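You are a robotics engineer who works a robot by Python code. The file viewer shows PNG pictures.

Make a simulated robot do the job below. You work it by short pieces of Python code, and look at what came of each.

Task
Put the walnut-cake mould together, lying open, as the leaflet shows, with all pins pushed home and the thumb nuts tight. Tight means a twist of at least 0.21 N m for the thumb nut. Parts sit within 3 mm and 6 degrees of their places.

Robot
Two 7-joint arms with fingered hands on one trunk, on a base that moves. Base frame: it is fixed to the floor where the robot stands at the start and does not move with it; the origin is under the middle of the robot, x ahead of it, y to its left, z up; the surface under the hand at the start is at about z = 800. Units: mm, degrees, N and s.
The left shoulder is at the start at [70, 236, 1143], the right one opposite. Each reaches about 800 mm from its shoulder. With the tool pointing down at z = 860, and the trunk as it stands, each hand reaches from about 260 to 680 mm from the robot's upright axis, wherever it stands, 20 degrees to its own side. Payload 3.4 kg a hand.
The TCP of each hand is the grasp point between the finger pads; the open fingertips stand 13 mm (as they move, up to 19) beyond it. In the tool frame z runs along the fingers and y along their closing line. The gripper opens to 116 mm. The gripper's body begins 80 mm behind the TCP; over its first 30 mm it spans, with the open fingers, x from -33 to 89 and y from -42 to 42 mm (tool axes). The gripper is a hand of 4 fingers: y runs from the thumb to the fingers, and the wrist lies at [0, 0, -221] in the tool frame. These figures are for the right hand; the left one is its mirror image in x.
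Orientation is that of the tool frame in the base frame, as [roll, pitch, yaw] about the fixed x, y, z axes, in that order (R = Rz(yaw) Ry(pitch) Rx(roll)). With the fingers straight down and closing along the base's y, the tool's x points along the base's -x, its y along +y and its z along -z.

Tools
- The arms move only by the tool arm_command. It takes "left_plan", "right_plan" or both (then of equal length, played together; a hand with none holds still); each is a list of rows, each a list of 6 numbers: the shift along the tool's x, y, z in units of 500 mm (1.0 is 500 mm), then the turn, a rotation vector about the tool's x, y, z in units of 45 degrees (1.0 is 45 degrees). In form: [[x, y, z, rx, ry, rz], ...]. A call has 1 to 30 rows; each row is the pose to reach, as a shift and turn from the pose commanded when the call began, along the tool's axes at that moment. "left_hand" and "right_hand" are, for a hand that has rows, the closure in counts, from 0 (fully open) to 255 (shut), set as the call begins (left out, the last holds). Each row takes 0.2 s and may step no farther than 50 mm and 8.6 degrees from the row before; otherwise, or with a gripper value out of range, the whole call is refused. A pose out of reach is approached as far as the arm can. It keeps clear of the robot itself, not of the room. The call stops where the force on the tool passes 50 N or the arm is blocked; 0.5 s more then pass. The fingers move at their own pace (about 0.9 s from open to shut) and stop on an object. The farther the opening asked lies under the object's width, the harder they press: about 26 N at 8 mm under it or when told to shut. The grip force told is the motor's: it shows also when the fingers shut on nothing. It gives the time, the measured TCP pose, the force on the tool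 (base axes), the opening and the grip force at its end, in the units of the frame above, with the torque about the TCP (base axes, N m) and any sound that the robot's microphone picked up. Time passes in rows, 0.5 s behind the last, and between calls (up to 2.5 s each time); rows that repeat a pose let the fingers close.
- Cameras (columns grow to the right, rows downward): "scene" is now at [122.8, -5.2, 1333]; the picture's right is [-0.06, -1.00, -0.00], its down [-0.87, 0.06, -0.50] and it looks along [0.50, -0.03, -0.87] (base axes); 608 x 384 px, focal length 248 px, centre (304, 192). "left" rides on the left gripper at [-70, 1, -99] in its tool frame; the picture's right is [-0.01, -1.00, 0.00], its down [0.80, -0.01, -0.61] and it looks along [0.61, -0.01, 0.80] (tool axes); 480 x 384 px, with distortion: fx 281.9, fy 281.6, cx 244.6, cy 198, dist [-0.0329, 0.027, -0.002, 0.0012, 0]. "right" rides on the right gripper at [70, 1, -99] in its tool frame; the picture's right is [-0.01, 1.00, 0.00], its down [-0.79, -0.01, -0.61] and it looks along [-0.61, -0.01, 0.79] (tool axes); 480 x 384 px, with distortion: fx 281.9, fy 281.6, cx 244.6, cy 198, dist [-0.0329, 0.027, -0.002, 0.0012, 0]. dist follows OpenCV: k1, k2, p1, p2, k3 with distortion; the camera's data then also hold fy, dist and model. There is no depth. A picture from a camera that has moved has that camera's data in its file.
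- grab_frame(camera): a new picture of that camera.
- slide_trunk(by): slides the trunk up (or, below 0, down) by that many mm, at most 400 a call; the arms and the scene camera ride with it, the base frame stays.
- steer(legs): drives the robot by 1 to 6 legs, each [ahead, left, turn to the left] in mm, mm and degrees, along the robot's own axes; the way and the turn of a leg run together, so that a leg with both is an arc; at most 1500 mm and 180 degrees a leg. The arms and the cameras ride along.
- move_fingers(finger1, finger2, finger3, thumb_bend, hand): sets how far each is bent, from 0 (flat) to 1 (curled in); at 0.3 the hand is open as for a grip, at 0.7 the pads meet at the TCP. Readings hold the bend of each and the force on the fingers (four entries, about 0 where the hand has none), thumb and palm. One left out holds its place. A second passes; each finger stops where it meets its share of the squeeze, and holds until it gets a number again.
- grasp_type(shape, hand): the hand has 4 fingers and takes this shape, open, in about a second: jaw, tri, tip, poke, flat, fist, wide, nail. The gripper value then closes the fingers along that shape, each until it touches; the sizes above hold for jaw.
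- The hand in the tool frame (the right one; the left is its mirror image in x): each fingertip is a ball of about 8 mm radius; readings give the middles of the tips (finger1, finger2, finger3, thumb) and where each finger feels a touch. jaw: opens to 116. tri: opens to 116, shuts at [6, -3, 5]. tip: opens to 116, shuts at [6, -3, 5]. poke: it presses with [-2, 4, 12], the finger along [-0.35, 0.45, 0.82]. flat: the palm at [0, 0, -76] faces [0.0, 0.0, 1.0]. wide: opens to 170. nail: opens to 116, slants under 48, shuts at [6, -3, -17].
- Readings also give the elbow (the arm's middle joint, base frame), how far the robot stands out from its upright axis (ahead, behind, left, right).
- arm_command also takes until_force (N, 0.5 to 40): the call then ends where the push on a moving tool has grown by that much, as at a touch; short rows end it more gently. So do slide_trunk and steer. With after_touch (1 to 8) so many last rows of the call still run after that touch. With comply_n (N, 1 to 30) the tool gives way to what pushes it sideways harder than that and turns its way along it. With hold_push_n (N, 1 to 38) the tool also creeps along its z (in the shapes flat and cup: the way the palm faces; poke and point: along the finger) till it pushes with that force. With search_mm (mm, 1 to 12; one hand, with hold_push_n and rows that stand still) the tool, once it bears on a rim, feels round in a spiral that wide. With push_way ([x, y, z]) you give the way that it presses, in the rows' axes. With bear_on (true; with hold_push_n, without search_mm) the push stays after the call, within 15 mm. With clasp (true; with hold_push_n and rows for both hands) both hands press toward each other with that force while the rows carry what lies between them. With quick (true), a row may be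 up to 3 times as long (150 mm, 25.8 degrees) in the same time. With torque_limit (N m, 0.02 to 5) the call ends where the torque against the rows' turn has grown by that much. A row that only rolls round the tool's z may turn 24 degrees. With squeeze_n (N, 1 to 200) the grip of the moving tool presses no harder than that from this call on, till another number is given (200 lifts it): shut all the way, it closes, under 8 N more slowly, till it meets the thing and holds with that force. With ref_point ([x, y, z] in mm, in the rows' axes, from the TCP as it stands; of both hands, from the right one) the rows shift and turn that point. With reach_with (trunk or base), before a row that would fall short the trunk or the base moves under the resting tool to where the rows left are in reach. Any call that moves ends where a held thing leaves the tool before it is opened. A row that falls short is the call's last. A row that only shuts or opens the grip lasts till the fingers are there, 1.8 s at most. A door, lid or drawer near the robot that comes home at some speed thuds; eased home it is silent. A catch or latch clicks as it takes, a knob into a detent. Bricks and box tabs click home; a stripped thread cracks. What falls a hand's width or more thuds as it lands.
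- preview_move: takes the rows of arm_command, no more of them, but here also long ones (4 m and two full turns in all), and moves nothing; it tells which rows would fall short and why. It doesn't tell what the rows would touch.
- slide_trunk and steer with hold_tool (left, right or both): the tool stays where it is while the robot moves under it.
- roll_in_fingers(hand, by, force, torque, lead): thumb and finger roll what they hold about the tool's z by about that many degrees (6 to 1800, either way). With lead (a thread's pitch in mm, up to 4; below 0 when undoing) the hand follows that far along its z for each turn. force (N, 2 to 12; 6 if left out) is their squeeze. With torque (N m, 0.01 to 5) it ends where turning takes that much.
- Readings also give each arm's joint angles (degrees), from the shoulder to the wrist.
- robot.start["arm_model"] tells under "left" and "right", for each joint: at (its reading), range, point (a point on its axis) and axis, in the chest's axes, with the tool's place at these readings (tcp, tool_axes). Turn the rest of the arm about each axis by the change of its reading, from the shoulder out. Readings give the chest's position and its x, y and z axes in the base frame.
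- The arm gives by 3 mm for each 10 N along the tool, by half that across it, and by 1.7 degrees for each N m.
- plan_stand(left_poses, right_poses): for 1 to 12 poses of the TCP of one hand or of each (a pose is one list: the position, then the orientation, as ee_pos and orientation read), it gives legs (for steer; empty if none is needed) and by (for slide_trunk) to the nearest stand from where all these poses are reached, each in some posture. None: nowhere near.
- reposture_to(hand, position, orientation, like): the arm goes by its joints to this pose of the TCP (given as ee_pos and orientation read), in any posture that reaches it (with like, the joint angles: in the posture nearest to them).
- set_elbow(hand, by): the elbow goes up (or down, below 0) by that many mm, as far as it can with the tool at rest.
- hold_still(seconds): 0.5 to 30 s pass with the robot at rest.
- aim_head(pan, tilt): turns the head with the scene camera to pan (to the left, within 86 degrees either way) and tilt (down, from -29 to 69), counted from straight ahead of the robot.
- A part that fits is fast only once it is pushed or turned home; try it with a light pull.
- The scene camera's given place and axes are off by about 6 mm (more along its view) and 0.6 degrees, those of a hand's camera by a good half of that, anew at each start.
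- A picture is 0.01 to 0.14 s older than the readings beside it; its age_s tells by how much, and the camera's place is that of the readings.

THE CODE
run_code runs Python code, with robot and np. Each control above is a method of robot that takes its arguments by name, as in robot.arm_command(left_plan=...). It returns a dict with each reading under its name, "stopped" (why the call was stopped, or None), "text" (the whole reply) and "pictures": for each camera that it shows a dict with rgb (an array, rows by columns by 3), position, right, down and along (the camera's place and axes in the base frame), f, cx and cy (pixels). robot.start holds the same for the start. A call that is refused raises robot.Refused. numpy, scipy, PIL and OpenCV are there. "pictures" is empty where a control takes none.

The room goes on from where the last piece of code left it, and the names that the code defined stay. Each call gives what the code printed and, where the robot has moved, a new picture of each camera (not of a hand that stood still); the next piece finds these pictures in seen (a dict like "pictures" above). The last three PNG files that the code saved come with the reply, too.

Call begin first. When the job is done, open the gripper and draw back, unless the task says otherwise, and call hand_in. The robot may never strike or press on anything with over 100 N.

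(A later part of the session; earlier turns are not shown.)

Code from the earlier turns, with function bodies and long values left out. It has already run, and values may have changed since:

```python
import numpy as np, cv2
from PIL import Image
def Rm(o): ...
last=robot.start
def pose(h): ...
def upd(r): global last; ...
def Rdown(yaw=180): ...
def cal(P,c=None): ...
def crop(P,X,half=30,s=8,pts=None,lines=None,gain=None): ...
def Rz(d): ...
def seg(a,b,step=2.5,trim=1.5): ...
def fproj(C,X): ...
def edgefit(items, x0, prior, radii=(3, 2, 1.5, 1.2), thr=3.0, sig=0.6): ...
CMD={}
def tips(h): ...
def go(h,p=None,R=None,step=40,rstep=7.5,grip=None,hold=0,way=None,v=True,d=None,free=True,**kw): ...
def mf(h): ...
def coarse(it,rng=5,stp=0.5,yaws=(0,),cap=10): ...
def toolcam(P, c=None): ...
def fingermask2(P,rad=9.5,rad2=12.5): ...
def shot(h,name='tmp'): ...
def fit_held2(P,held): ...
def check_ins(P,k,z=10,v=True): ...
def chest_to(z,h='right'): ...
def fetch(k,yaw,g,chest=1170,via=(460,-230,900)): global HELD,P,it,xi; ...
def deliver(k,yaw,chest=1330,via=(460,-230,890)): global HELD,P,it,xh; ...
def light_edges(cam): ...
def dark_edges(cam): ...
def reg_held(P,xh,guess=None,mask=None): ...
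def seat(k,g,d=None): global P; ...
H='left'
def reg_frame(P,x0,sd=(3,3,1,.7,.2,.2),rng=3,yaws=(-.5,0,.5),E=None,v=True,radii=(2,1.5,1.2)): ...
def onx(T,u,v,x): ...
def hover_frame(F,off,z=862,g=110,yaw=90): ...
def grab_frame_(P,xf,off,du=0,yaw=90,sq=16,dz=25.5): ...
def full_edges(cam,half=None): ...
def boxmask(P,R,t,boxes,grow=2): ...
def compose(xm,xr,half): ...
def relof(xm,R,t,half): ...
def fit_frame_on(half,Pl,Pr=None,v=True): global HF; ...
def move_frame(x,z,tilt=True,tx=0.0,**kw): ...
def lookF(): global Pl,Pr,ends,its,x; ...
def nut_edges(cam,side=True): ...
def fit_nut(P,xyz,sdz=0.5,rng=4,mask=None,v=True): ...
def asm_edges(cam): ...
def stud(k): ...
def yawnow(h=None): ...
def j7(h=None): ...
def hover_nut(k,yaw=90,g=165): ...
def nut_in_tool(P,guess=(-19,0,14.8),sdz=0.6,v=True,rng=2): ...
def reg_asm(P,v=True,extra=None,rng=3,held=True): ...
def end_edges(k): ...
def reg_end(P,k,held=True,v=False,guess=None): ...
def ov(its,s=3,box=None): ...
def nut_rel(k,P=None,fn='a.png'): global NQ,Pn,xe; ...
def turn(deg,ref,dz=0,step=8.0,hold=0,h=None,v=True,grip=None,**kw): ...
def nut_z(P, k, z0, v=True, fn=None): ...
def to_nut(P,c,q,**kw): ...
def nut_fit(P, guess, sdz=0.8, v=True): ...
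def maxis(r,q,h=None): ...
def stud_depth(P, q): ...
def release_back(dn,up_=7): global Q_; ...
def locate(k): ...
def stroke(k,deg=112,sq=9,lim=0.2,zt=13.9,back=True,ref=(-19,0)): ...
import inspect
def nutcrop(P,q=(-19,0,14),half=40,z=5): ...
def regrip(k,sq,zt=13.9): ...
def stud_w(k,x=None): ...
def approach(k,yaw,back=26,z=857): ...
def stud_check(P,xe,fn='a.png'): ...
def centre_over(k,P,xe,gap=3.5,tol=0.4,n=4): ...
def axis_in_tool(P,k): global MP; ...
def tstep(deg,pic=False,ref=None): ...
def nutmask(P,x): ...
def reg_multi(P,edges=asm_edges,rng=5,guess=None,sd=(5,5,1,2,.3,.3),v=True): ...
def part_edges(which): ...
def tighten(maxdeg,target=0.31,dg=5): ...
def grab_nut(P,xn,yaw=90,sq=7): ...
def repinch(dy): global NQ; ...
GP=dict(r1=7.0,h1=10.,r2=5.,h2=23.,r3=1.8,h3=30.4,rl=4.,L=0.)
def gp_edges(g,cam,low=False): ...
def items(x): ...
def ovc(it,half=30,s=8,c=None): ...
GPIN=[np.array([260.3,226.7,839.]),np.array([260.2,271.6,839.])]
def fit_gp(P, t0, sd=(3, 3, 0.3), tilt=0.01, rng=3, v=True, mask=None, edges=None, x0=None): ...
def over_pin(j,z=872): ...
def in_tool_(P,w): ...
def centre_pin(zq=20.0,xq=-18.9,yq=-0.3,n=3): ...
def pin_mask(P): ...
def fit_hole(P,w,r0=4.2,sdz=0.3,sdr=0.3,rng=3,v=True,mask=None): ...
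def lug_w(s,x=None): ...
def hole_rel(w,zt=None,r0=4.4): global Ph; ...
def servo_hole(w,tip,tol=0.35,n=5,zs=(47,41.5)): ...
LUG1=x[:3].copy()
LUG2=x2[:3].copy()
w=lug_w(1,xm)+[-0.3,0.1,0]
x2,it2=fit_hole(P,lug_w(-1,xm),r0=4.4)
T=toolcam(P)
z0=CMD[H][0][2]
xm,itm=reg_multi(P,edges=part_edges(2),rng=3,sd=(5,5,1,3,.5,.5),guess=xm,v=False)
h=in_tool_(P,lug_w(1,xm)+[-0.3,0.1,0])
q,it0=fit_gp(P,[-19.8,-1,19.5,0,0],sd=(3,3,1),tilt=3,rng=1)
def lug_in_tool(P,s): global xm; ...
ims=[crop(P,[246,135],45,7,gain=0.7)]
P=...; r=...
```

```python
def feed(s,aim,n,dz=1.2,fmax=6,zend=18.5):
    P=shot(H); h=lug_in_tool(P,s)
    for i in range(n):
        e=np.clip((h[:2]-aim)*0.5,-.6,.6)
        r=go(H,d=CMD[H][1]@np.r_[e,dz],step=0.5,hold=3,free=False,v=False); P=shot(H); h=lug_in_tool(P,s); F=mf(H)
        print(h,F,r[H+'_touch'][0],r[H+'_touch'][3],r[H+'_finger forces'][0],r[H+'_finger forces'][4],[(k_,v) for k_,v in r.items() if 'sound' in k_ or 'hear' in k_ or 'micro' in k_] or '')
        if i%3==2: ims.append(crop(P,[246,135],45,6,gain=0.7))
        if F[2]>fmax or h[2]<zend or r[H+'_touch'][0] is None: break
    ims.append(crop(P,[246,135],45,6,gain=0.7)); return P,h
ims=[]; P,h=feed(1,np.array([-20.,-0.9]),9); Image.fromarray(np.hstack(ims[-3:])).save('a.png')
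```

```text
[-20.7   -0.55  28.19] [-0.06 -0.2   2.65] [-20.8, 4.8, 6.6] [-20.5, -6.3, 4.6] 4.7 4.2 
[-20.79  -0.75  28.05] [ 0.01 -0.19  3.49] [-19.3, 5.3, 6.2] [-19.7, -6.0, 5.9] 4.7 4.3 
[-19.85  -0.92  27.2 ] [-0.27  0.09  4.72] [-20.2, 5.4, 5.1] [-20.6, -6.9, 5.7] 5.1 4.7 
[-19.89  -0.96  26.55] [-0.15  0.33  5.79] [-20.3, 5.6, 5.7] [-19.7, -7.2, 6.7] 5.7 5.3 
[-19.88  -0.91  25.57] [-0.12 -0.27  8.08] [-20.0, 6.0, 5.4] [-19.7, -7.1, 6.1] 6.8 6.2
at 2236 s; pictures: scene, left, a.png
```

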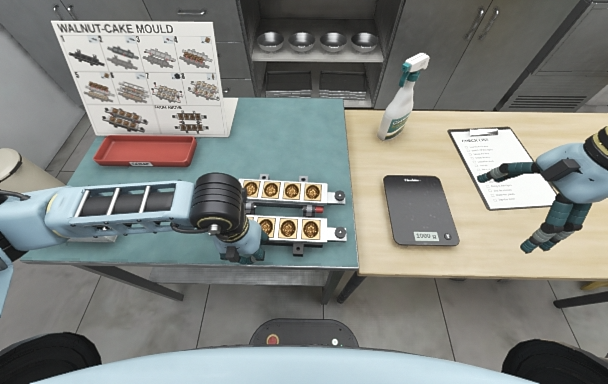

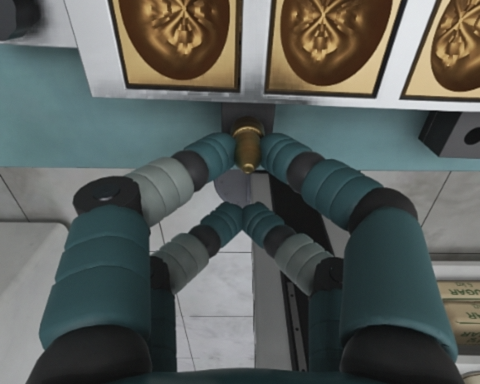

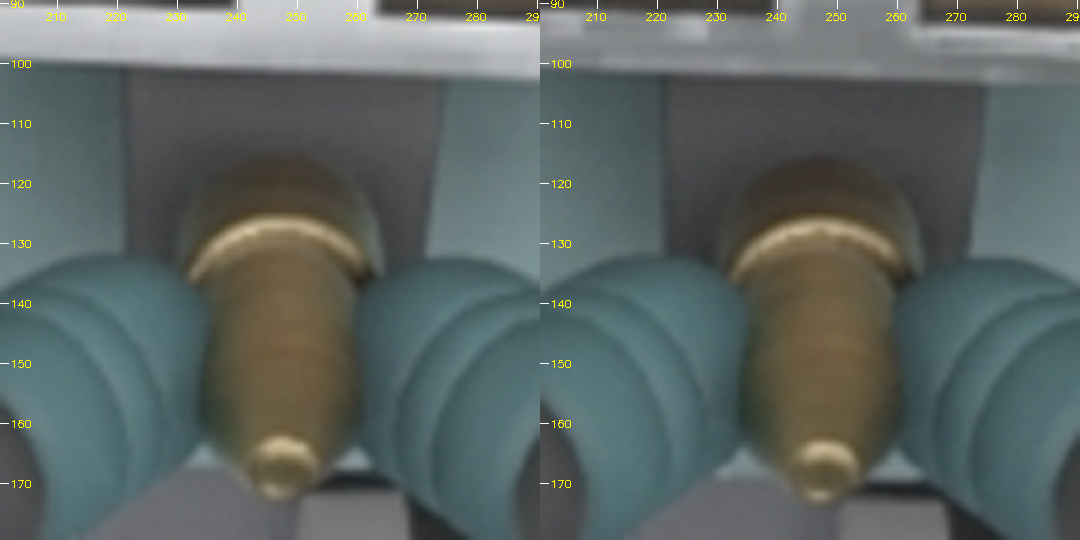

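```python
ims=[]; P,h=feed(1,np.array([-19.9,-0.9]),9,dz=1.4,fmax=22,zend=19); 
q,it0=fit_gp(P,[-19.8,-1,19.,0,0],sd=(3,3,1.5),tilt=1,rng=1); ims.append(ovc(it0,45,6,c=np.array([246,135])))
Image.fromarray(np.hstack(ims[-3:])).save('a.png')
```

```text
[-19.87  -0.9   25.46] [0.16 0.09 8.58] [-20.3, 5.6, 6.4] [-19.2, -6.8, 6.1] 7.0 6.4 
[-19.01  -1.46  24.5 ] [-0.29  0.39  9.09] [-20.0, 5.7, 6.0] [-19.8, -7.4, 5.8] 6.7 6.6 
[-19.45  -1.59  23.16] [ 0.4  -0.29  7.43] [-20.6, 5.8, 5.7] [-19.9, -7.7, 6.3] 6.4 6.6 [('heard', 'snap')]
[-19.1   -1.21  23.17] [-0.45  1.2   8.77] [-19.8, 6.2, 6.9] [-20.0, -7.4, 5.4] 7.6 5.9 
[-19.18  -1.24  22.87] [ 0.99  1.08 11.59] [-19.3, 5.9, 7.7] [-19.8, -7.4, 6.7] 8.5 7.0 
[-19.53  -0.8   22.44] [ 2.66  2.8  14.75] [-19.4, 7.6, 7.4] [-20.4, -6.8, 6.8] 10.9 6.9 
[-19.35  -1.    22.24] [ 1.74  1.7  17.03] [-19.4, 7.8, 6.7] [-19.3, -7.2, 7.2] 11.6 9.3 
[-19.27  -0.59  21.93] [ 1.53  2.98 19.73] [-19.0, 6.9, 7.7] [-20.4, -6.4, 6.9] 13.8 9.1 
[-19.34  -0.82  21.53] [ 1.68  1.9  23.15] [-18.3, 7.1, 7.1] [-20.1, -7.4, 7.6] 14.3 11.7 
pin in tool [-19.83  -0.21  18.76  -0.31   0.08] [29] 0.13
at 2248 s; pictures: scene, left, a.png
```

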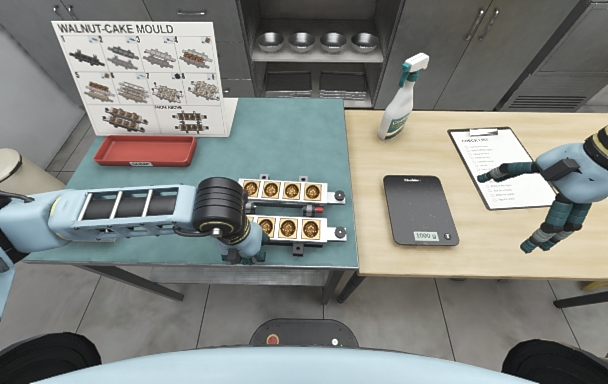

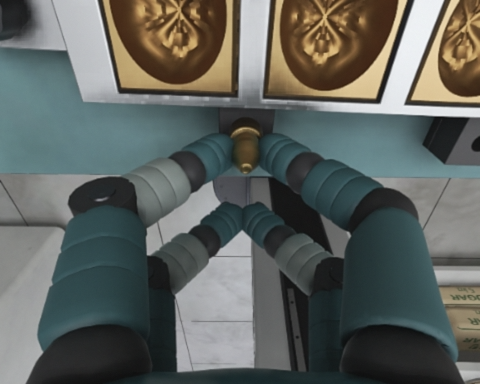

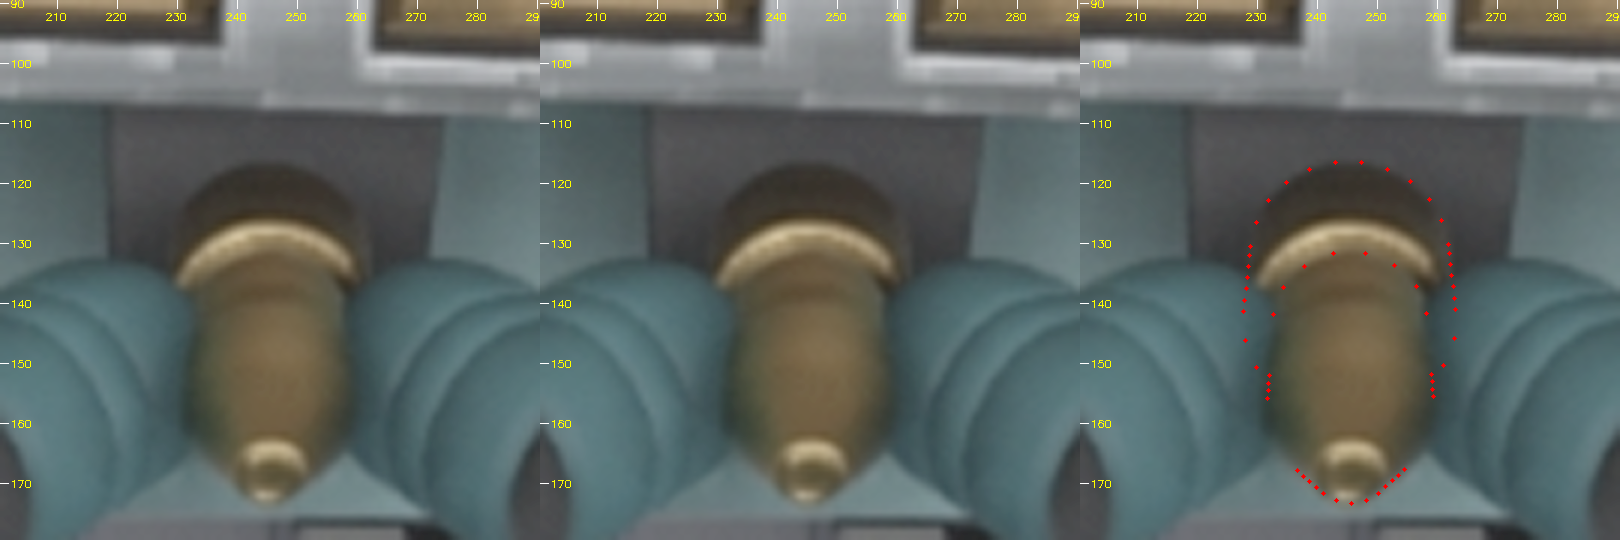

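```python
for i in range(10):
    r=go(H,d=[0,0,1.5 if i<4 else 0.8],step=0.8,hold=3,free=False,v=False); F=mf(H)
    if F[2]<-2.0: break
P=shot(H); print(i,F,lug_in_tool(P,1),r[H+'_finger forces']); q,it0=fit_gp(P,[-19.8,-0.5,21.,0,0],sd=(3,3,2),tilt=.5,rng=1)
go(H,d=[0,0,-0.6],step=0.6,hold=1,free=False,v=False)
r=go(H,d=[0,0,0],grip=190,hold=5,free=False)
P=shot(H); h=lug_in_tool(P,1); print(h); q,it0=fit_gp(P,h,sd=(.3,.3,3),tilt=.3,rng=0); q,it1=fit_gp(P,h-[0,0,2],sd=(3,3,3),tilt=.3,rng=1)
Image.fromarray(np.hstack([ovc(it0,50,9,c=np.array([246,135])),ovc(it1,50,9,c=np.array([246,135]))])).save('a.png')
```

```text
9 [2.26 0.49 1.26] [-20.48  -1.43  24.  ] [3.8, 0.1, 0.0, 0.1, 3.5, 0.0]
pin in tool [-21.23  -0.83  19.81  -0.24  -0.12] [32] 0.16
l t 2260.0 pos [ 208.4 -136.8  840.2] ori [-179.9   -0.1  179.9] F [-0.6, 0.2, 0.2] M [-0.01, 0.01, 0.0] gap 30.9 ff 0.2
[-21.36  -1.62  22.82]
pin in tool [-21.29  -1.48  23.41   0.02   0.05] [24] 0.34
pin in tool [-21.9   -1.1   19.24  -0.11  -0.12] [41] 0.23
at 2260 s; pictures: scene, left, a.png
```

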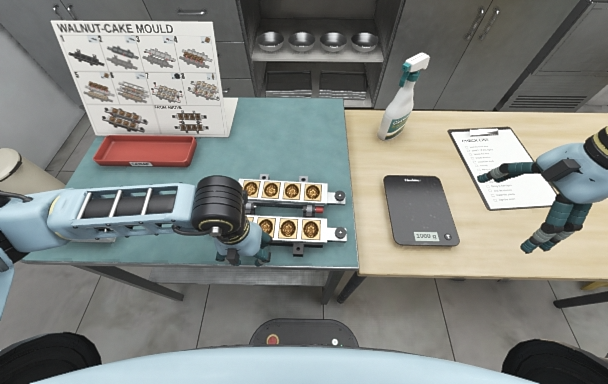

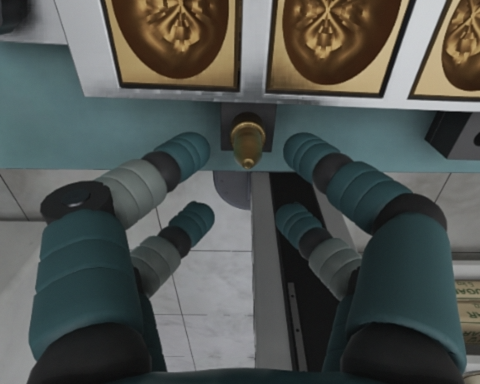

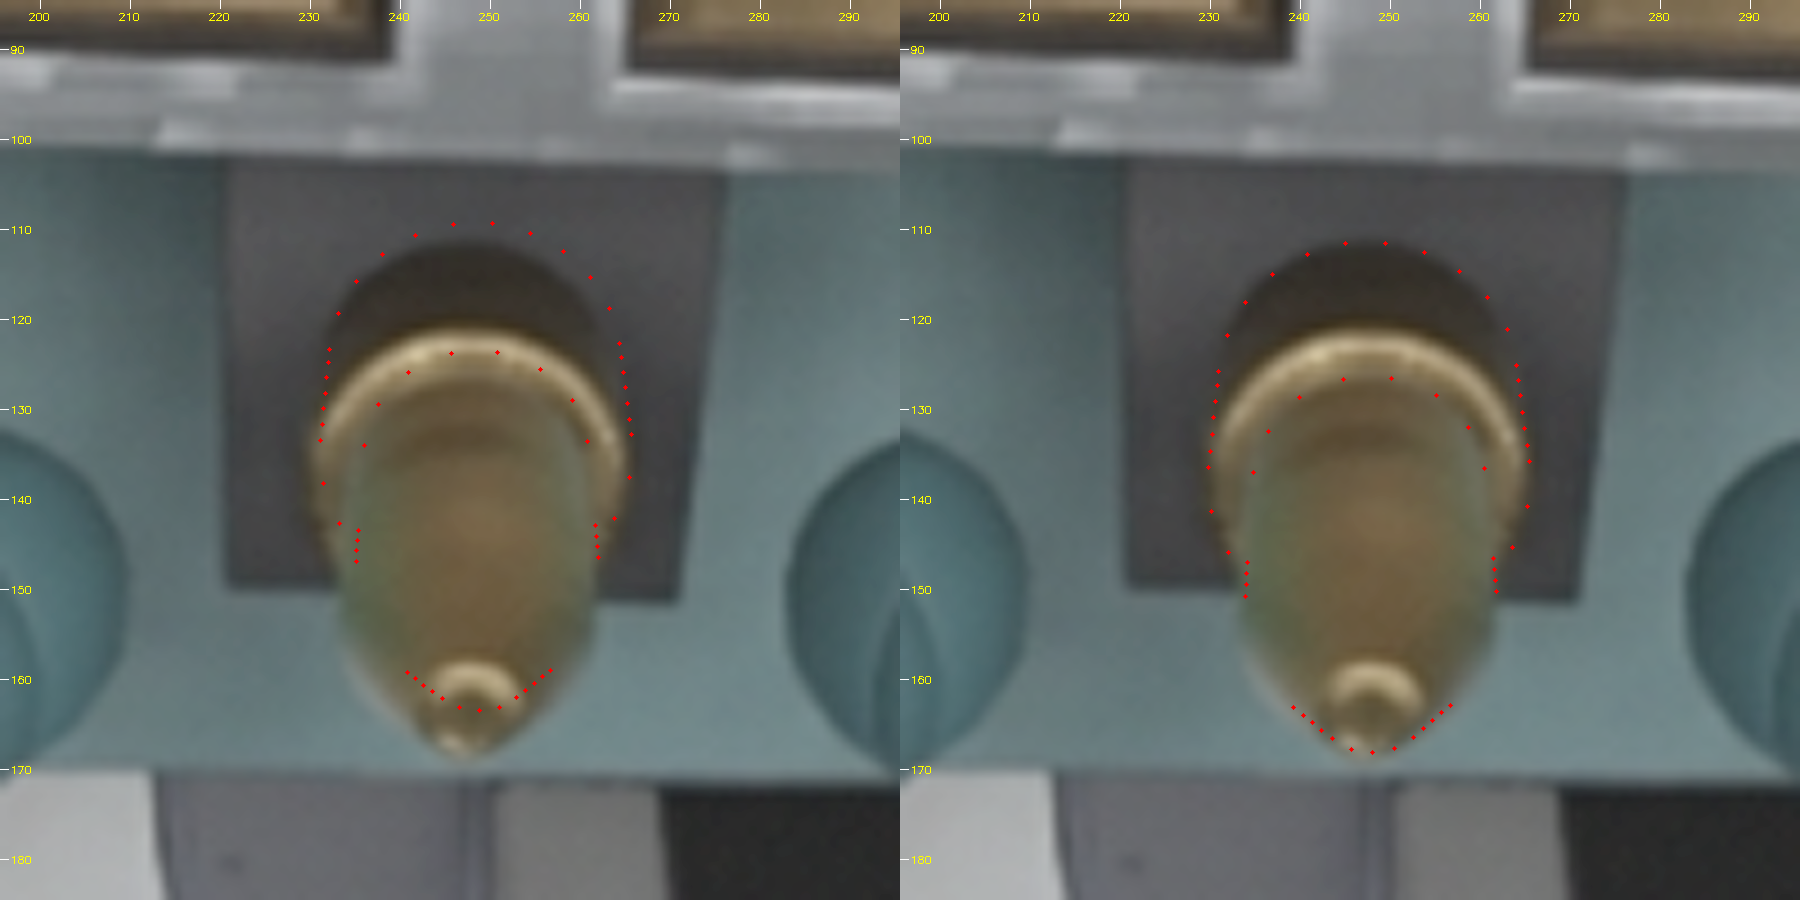

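```python
go(H,d=[0,0,45],step=8,v=False)
go(H,[215,-215,872],Rdown(180),step=20,grip=0,hold=2,v=False); V1=shot(H)
go(H,[215,-70,872],Rdown(180),step=20,hold=2,v=False); V2=shot(H)
go(H,[215,-60,890],Rdown(225),step=20,v=False)
go(H,[185,-60,872],Rm([180,-12,290]),step=20,hold=2,v=False); V3=shot(H); print(j7(H))
w=LUG1+[0,0,10]
Image.fromarray(np.hstack([crop(P_,fproj(cal(P_),w[None])[0],40,8,gain=0.6) for P_ in (V1,V2,V3)])).save('a.png')
```

```text
l t 2268.7 pos [202.2 -59.4 879.7] ori [-178.4   -6.1 -102.7] F [0.1, 1.1, -0.1] M [-0.02, 0.03, -0.01] gap 115.3 ff 0.0
  >> left hand out of reach, approached as far as the arm can: row 5 (row 5: joint 4 at its end (1 is at the shoulder); short by 4.0 mm and 4.0 degrees)
54.7
at 2269 s; pictures: scene, left, a.png
```

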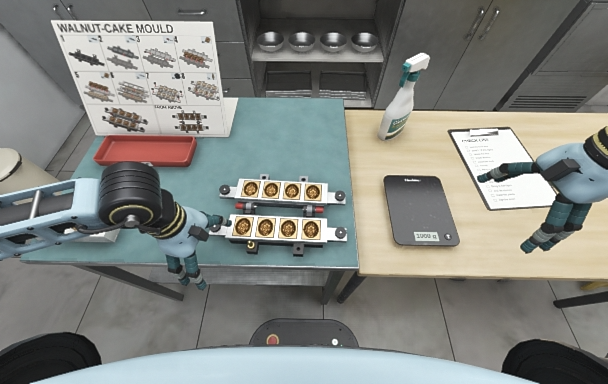

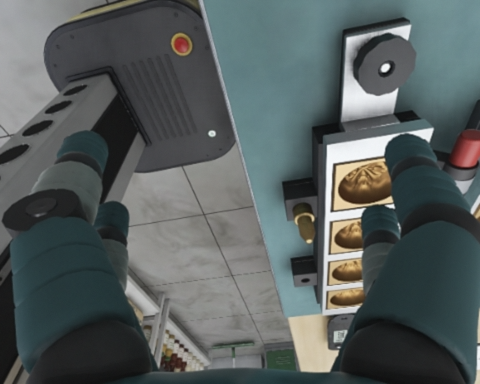

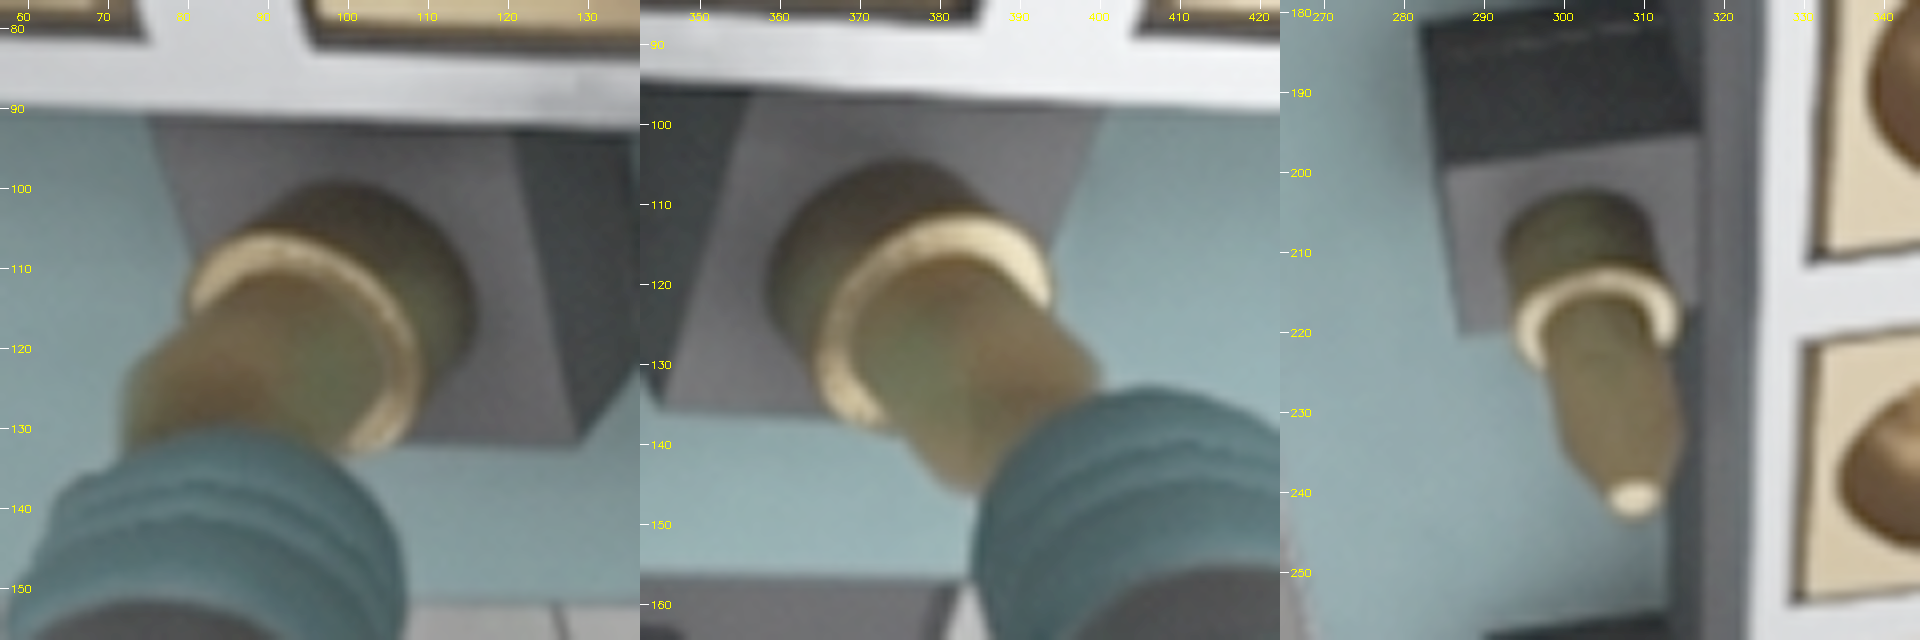

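```python
def gap_fit(views,w0,yaw=-1.6,fn='a.png',g0=1.0):
    Rl=Rz(yaw); Qs=[]
    for P_ in views:
        Q=dict(P_); Q['mask']=fingermask2(P_,9,12); Qs.append(Q)
    def lugE(b,a): return np.vstack([seg([-a,-b,0],[7,-b,0],1.2,1),seg([-a,b,0],[7,b,0],1.2,1),seg([-a,-b,0],[-a,b,0],1.2,1)])
    def its(x):
        out=[]
        for i,Q in enumerate(Qs):
            C=cal(Q); t=np.r_[x[3+2*i:5+2*i],w0[2]]; tp=t+[0,0,x[0]]
            out+= [(Q,C,lugE(x[1],x[2]),Rl,t,[([-7,-7,x[0]],[7,7,x[0]+11]),([-5.5,-5.5,x[0]],[5.5,5.5,x[0]+30])],[]),(Q,C,gp_edges(GP,C['position']-tp),np.eye(3),tp,[],[])]
        return out
    xs=np.r_[g0,12,12,np.tile(w0[:2],len(views))]
    for i in range(len(views)):
        s,d,_=coarse(its(xs)[2*i+1],4,cap=25); xs[3+2*i:5+2*i]+=d[:2]
    x,info=edgefit(its,xs,lambda x:(x-xs)/np.r_[4,2,2,[3]*2*len(views)],radii=(3,2.5,1.5,1.2),thr=1.5)
    print('gap %.2f'%x[0],x[1:],info['n'],round(info['mad'],2)); I=its(x); out=[]
    for i,Q in enumerate(Qs):
        c=fproj(cal(Q),(I[2*i][4]+[0,0,10])[None])[0]; im=ovc(I[2*i+1],40,8,c=c); X=I[2*i][2][:,:3]@Rl.T+I[2*i][4]
        for u_,v_ in fproj(cal(Q),X): cv2.circle(im,(int((u_-round(c[0])+40.5)*8),int((v_-round(c[1])+40.5)*8)),2,(255,255,0),-1)
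        out.append(im)
    Image.fromarray(np.hstack(out)).save(fn); return x
x=gap_fit([V1,V2,V3],LUG1)
```

```text
Traceback (most recent call last):
  File "code278", line 15, in gap_fit
    x,info=edgefit(its,xs,lambda x:(x-xs)/np.r_[4,2,2,[3]*2*len(views)],radii=(3,2.5,1.5,1.2),thr=1.5)
           ~~~~~~~^^^^^^^^^^^^^^^^^^^^^^^^^^^^^^^^^^^^^^^^^^^^^^^^^^^^^^^^^^^^^^^^^^^^^^^^^^^^^^^^^^^^
  File "code20", line 90, in edgefit
    s=least_squares(lambda x:np.r_[f(x),prior(x)],x,loss=rho,max_nfev=25); x=s.x
  File "code20", line 90, in <lambda>
    s=least_squares(lambda x:np.r_[f(x),prior(x)],x,loss=rho,max_nfev=25); x=s.x
                                   ~^^^
  File "code20", line 84, in f
    res=[((fproj(C,E[idx,:3]@R.T+t)-q)*nr).sum(1)*w/sig for (P,C,E,R,t,bx,cy),(idx,q,nr,w) in zip(items(x),M)]
                   ~^^^^^^^^
IndexError: index 45 is out of bounds for axis 0 with size 45
at 2269 s; pictures: none, as the robot has not moved
```

```python
src=inspect.getsource(gap_fit).replace("1.2,1)","-14,1)"); exec(src)
x=gap_fit([V1,V2,V3],LUG1)
```

```text
gap 1.06 [  11.48   12.18  229.34 -139.04  230.33 -137.47  229.47 -138.72] [20, 36, 22, 44, 32, 55] 0.12
at 2269 s; pictures: a.png
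```

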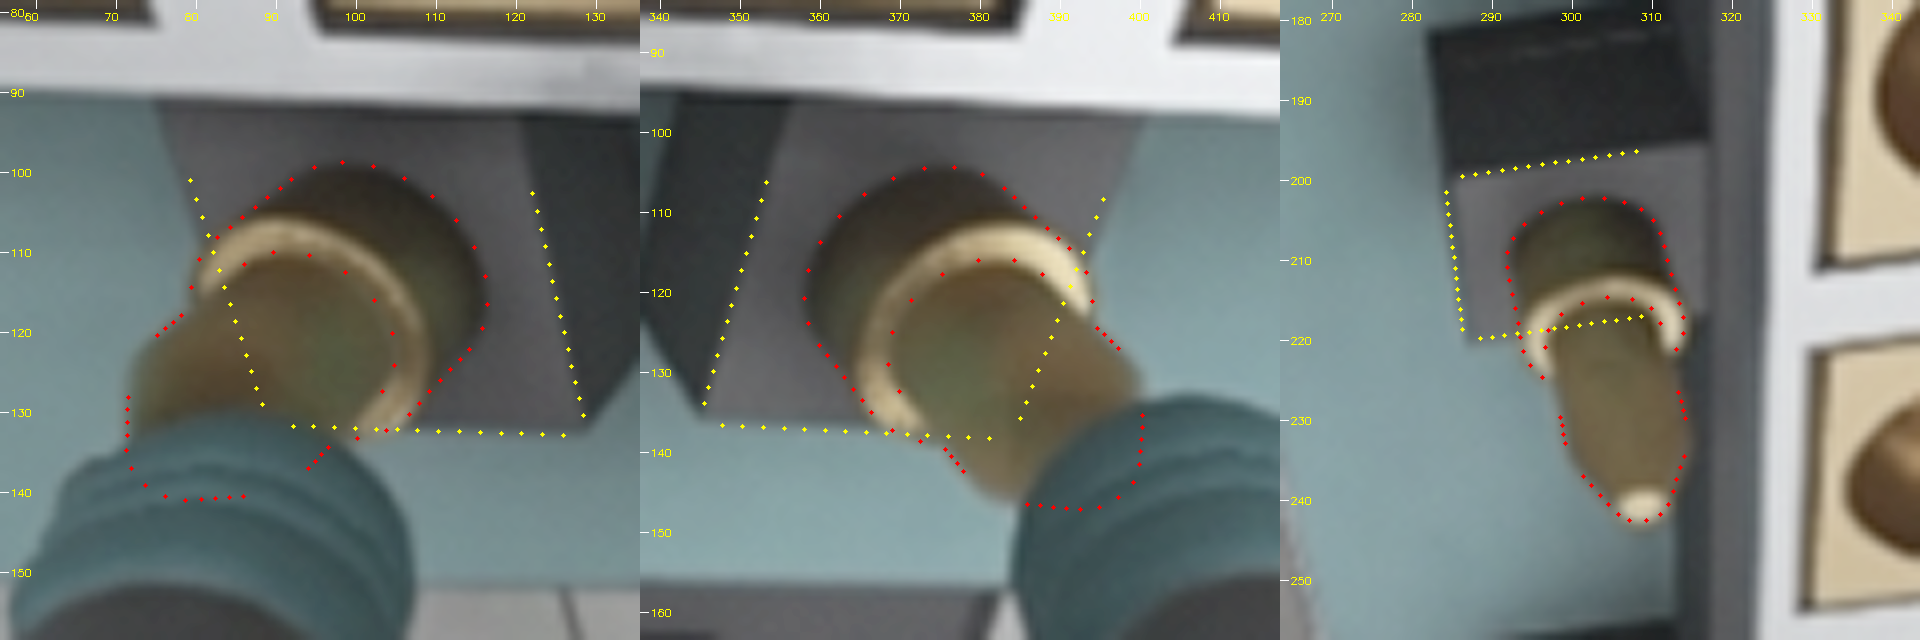

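```python
go(H,[230,-40,900],Rdown(225),step=20,v=False); go(H,[245,120,905],Rdown(180),step=30,grip=198,v=False); go(H,[241,268,900],Rdown(180),step=30,v=False)
P,q,it=over_pin(1); print(pose(H)[0])
r=go(H,d=[0,0,-10],step=0.8,until_force=1.8,free=False)
P=shot(H); q,it=fit_gp(P,[-18.8,0.2,14.5],sd=(3,3,.4))
go(H,d=CMD[H][1]@((q[:3]-[-18.7,-0.5,20])*[.8,.8,1]),step=1.5,hold=3,free=False,v=False)
P,q,it=centre_pin(xq=-18.7,yq=-0.5,n=4)
Image.fromarray(ovc(it,60,8)).save('a.png')
```

```text
pin in tool [-21.74  -0.8   50.99   0.    -0.  ] [56] 0.16
pin in tool [-17.04   1.21  35.62  -0.     0.  ] [53] 0.19
pin in tool [-18.57   0.79  20.83  -0.    -0.  ] [53] 0.31
[242.  270.5 860.2]
l t 2282.7 pos [242.5 271.1 853.6] ori [-180.    0. -180.] F [-0.2, 0.3, 0.5] M [0.0, -0.02, 0.0] gap 25.3 ff 0.1
  >> left_touch: [-, -, -, [-23.0, -23.3, 14.8]]
  >> stopped in row 11 (left hand): force reached
pin in tool [-18.84   0.02  14.28  -0.    -0.  ] [53] 0.18
pin in tool [-18.68  -0.01  19.27  -0.     0.  ] [51] 0.12
at 2284 s; pictures: scene, left, a.png
```

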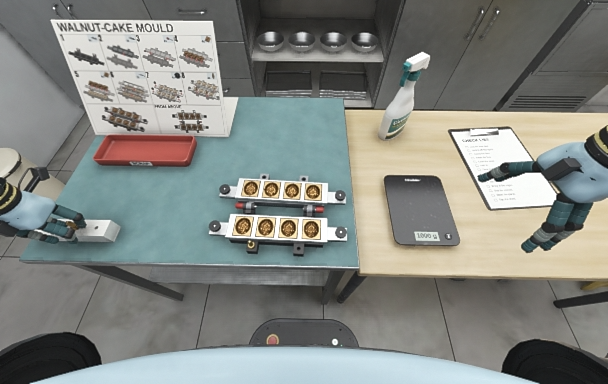

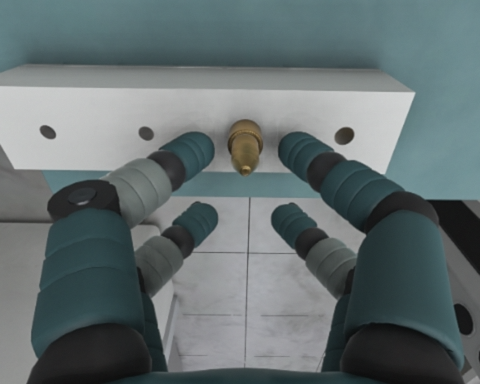

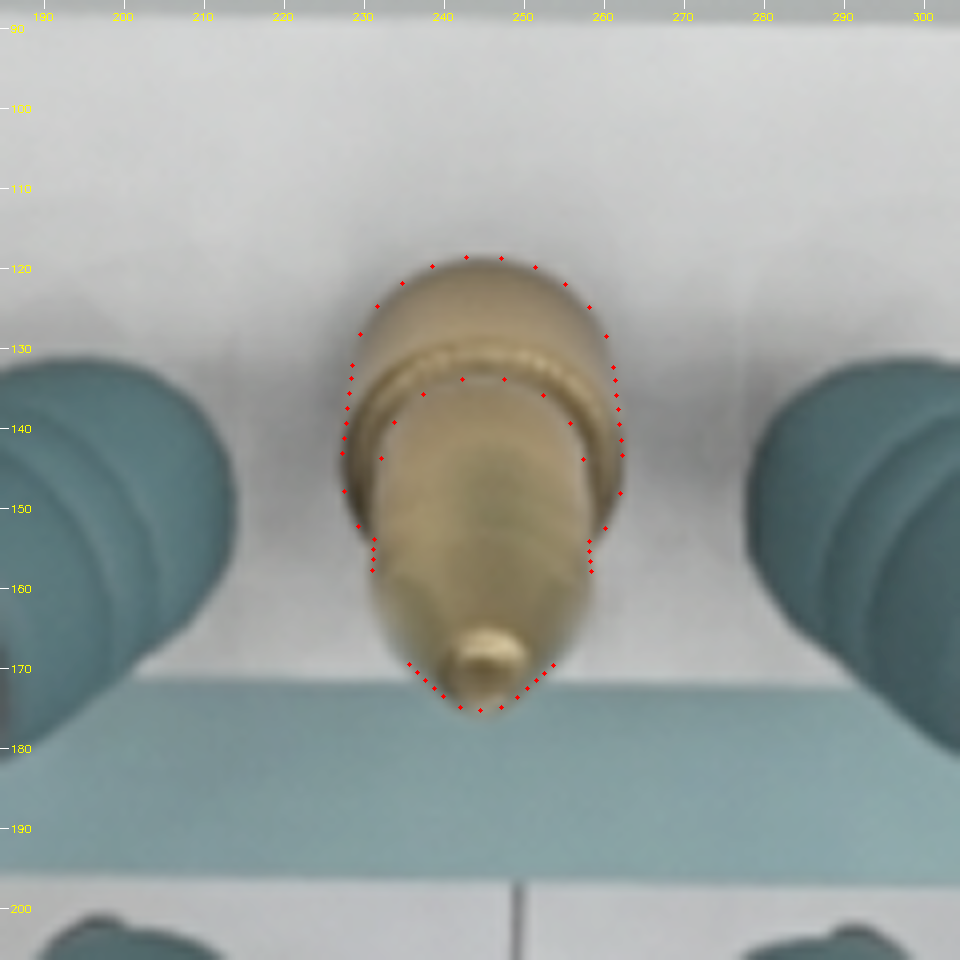

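```python
r=go(H,d=[0,0,0],grip=255,squeeze_n=5,hold=10,free=False); print(r[H+'_finger forces'],tips(H).tolist(),mf(H))
P=shot(H); q,it=fit_gp(P,q[:3],sd=(3,3,1),tilt=1,rng=1.5); ims=[ovc(it,45,7,c=np.array([246,135]))]; PQ=q.copy()
r=go(H,d=[0,0,20],step=1.4,hold=1,until_force=3,free=False)
if not r.get('stopped'): r=go(H,d=[0,0,14],step=3,hold=2,free=False)
P=shot(H); q,it=fit_gp(P,PQ,sd=(3,3,1),tilt=2,rng=0); ims.append(ovc(it,45,7,c=np.array([246,135])))
x,ith=fit_hole(P,[GPIN[1][0],GPIN[1][1],P['tcp'][2]-53.3])
Image.fromarray(np.hstack(ims)).save('a.png')
```

```text
l t 2286.9 pos [241.7 271.8 860.3] ori [-180.    0. -180.] F [-0.3, 0.1, 1.3] M [0.03, 0.01, 0.02] gap 3.8 ff 5.1
  >> left_touch: [[-18.9, 7.9, 7.7], -, -, [-18.8, -5.4, 8.2]]
[4.6, 0.0, 0.1, 0.0, 4.8, 0.0] [[-18.8, 13.1, 5.1], [19.5, 6.1, 3.8], [18.2, -6.0, 4.0], [-18.6, -10.8, 5.4]] [-0.17 -0.29  0.69]
pin in tool [-18.93   0.71  19.1   -0.18   0.29] [34] 0.1
l t 2290.3 pos [241.6 272.5 879. ] ori [-180.    0. -180.] F [0.8, -0.3, -0.2] M [-0.02, 0.02, -0.01] gap 3.9 ff 5.7
  >> left_touch: [[-18.8, 6.3, 7.6], -, -, [-19.1, -6.7, 6.8]]
l t 2291.8 pos [241.8 271.8 893.1] ori [-180.    0. -180.] F [0.4, 0.2, -1.0] M [-0.03, 0.01, 0.0] gap 3.9 ff 4.3
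  >> left_touch: [[-19.1, 7.3, 6.8], -, -, [-18.9, -4.6, 6.7]]
pin in tool [-19.29   0.65  18.89   0.02   0.61] [32] 0.19
hole [260.47 270.96 839.76   4.3 ] in tool [-18.66  -0.17  53.32] [22] 0.03
at 2292 s; pictures: scene, left, a.png
```

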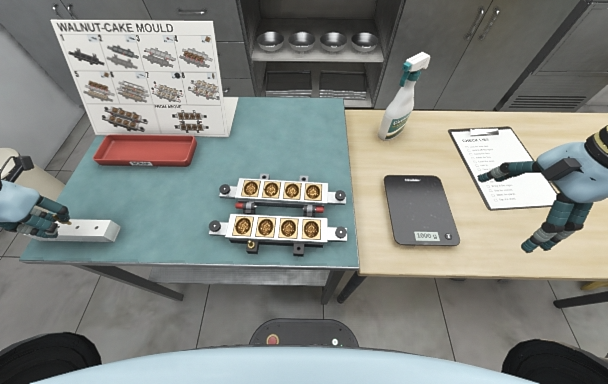

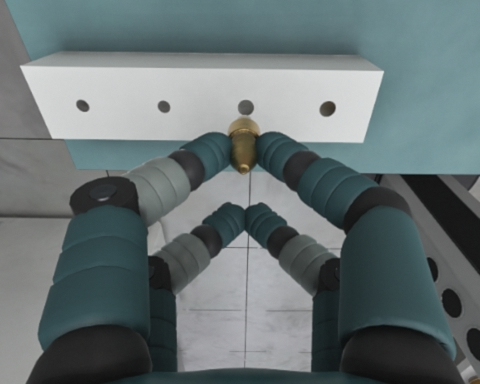

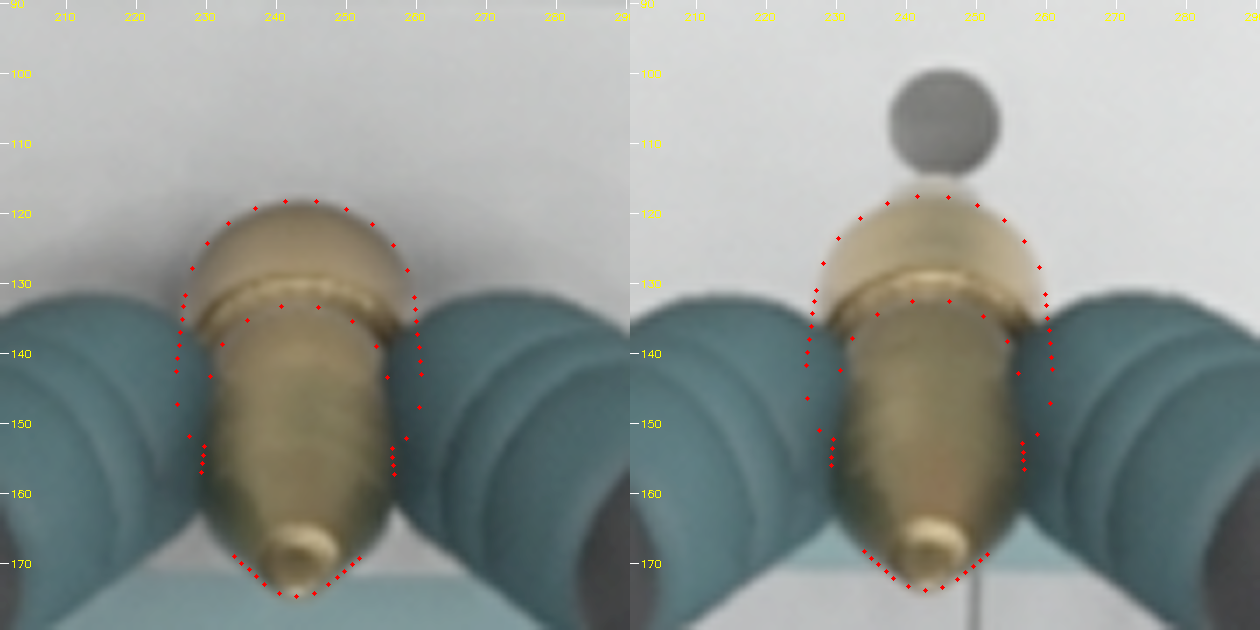

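```python
PQ=q.copy(); TIP=np.array([-19.1,0.45])
def pin_mask(P):
    m=fingermask2(P,7,10); cv2.ellipse(m,(244,134),(19,22),0,0,360,1,-1); cv2.ellipse(m,(244,155),(18,22),0,0,360,1,-1); return m
R=Rdown(180); c=LUG2-R@PQ[:3]
go(H,way=[([241,270,902],R),([265,120,902],R),([255,-40,902],R)],step=15,v=False)
go(H,way=[([250,-190,902],R),([c[0],c[1],895],R),([c[0],c[1],882],R)],step=13,hold=2,v=False); print(j7(H),last[H+'_finger forces'])
P=shot(H); q,it0=fit_gp(P,PQ,sd=(3,3,.5),tilt=2,rng=0)
xm,itm=reg_multi(P,edges=part_edges(2),rng=4,sd=(5,5,1,3,.5,.5),guess=xm,v=False)
x,it=fit_hole(P,lug_w(-1,xm)); print(lug_w(-1,xm)); LOFF=x[:3]-lug_w(-1,xm)
h,it=servo_hole(x[:3],TIP,tol=0.42,n=3,zs=(46,41.5))
q,it0=fit_gp(Ph,PQ,sd=(3,3,.5),tilt=2,rng=0); print(Ph['ori'],Ph['tcp'])
Image.fromarray(np.hstack([ovc(it,45,9,c=np.array([246,135])),ovc(it0,45,9,c=np.array([246,135]))])).save('a.png')
```

```text
6.7 [3.3, 0.0, 0.1, 0.0, 3.3, 0.1]
pin in tool [-19.43   0.56  18.91  -0.13   1.47] [40] 0.23
hole [ 226.08 -246.33  819.47    4.44] in tool [-18.24   2.15  61.14] [28] 0.05
[ 227.29 -246.82  819.47]
hole in tool [-18.25   2.16  61.12]
hole in tool [-17.61  -1.09  46.46]
  off [0.05 0.57] z 41.5
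  off [0.12 0.47] z 41.5
  off [-0.08 -0.72] z 41.5
pin in tool [-20.28   0.61  18.75  -0.21  -0.2 ] [35] 0.15
[ 179.9     0.1  -179.87] [ 206.8  -246.34  860.53]
at 2308 s; pictures: scene, left, a.png
```

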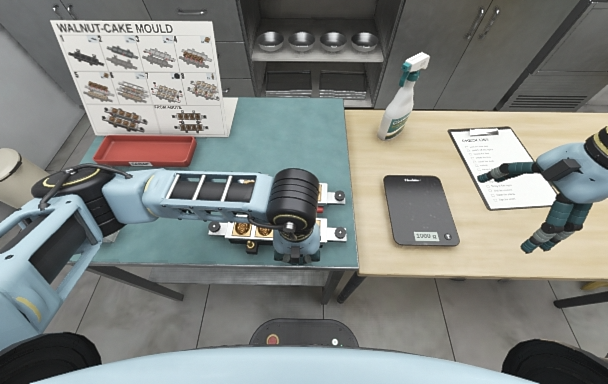

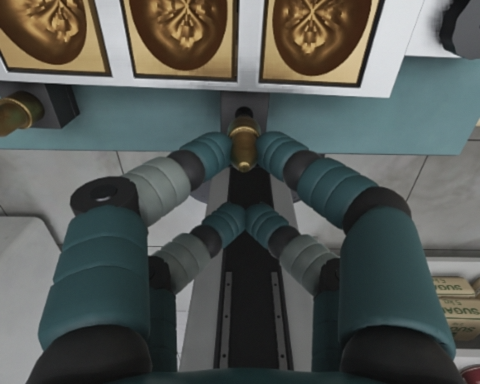

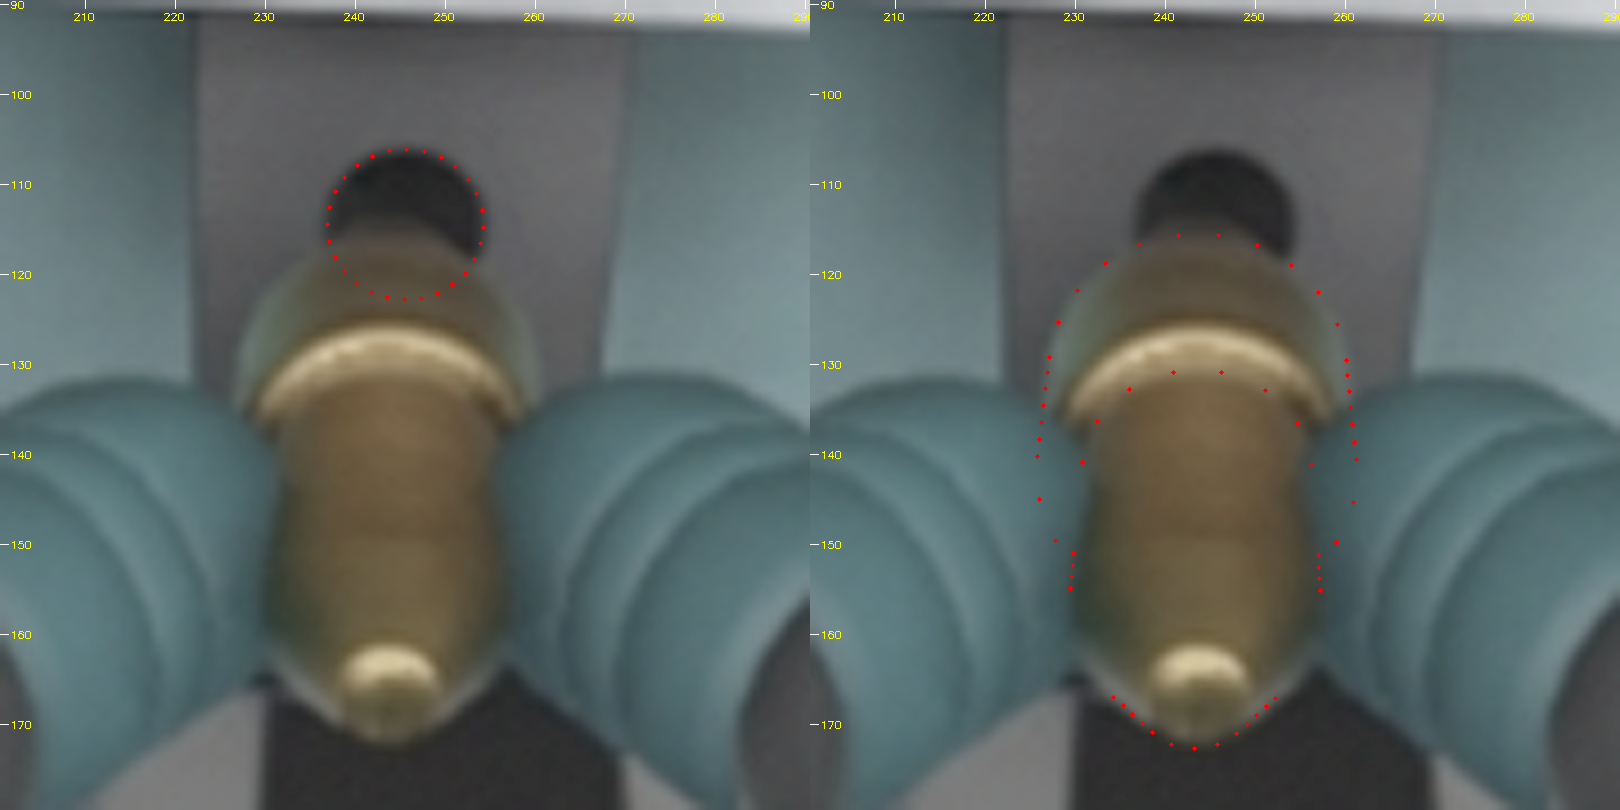

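```python
def lug_in_tool(P,s):
    global xm
    xm,itm=reg_multi(P,edges=part_edges(2),rng=3,sd=(5,5,1,3,.5,.5),guess=xm,v=False); return in_tool_(P,lug_w(s,xm)+LOFF*[1,1,0])
h,it,x=hole_rel(LUG2,[TIP[0],TIP[1],41.5]); print(h,lug_in_tool(Ph,-1))
e=(h-[-19.5,0.45,0])*[1,1,0]; e=CMD[H][1]@e*0.6
z0=CMD[H][0][2]
r=go(H,way=[(CMD[H][0]+e+[0,0,-3],None),(CMD[H][0]+e+[0,0,-14],None)],step=1.0,until_force=2.5,free=False); print('down',z0-CMD[H][0][2],r[H+'_finger forces'])
P=shot(H); print(lug_in_tool(P,-1)); q,it0=fit_gp(P,q,sd=(3,3,.5),tilt=3,rng=0)
Image.fromarray(np.hstack([ovc(it0,55,9,c=np.array([246,135]))])).save('a.png'); print(P['tcp'])
```

```text
[-19.15   0.77  41.49] [-19.2    0.78  41.27]
l t 2310.9 pos [ 206.4 -246.6  852.7] ori [ 179.9    0.  -180. ] F [-0.4, 0.0, -0.8] M [-0.02, 0.02, 0.0] gap 3.8 ff 3.0
  >> left_touch: [[-20.7, 7.5, 4.8], -, -, [-18.9, -4.9, 5.0]]
  >> stopped in row 13 (left hand): force reached
down 8.976433169284974 [3.3, 0.0, 0.1, 0.1, 3.3, 0.0]
[-19.22   0.07  34.04]
pin in tool [-19.41   1.06  18.75  -1.1    1.06] [29] 0.16
[ 205.83 -246.83  852.88]
at 2311 s; pictures: scene, left, a.png
```

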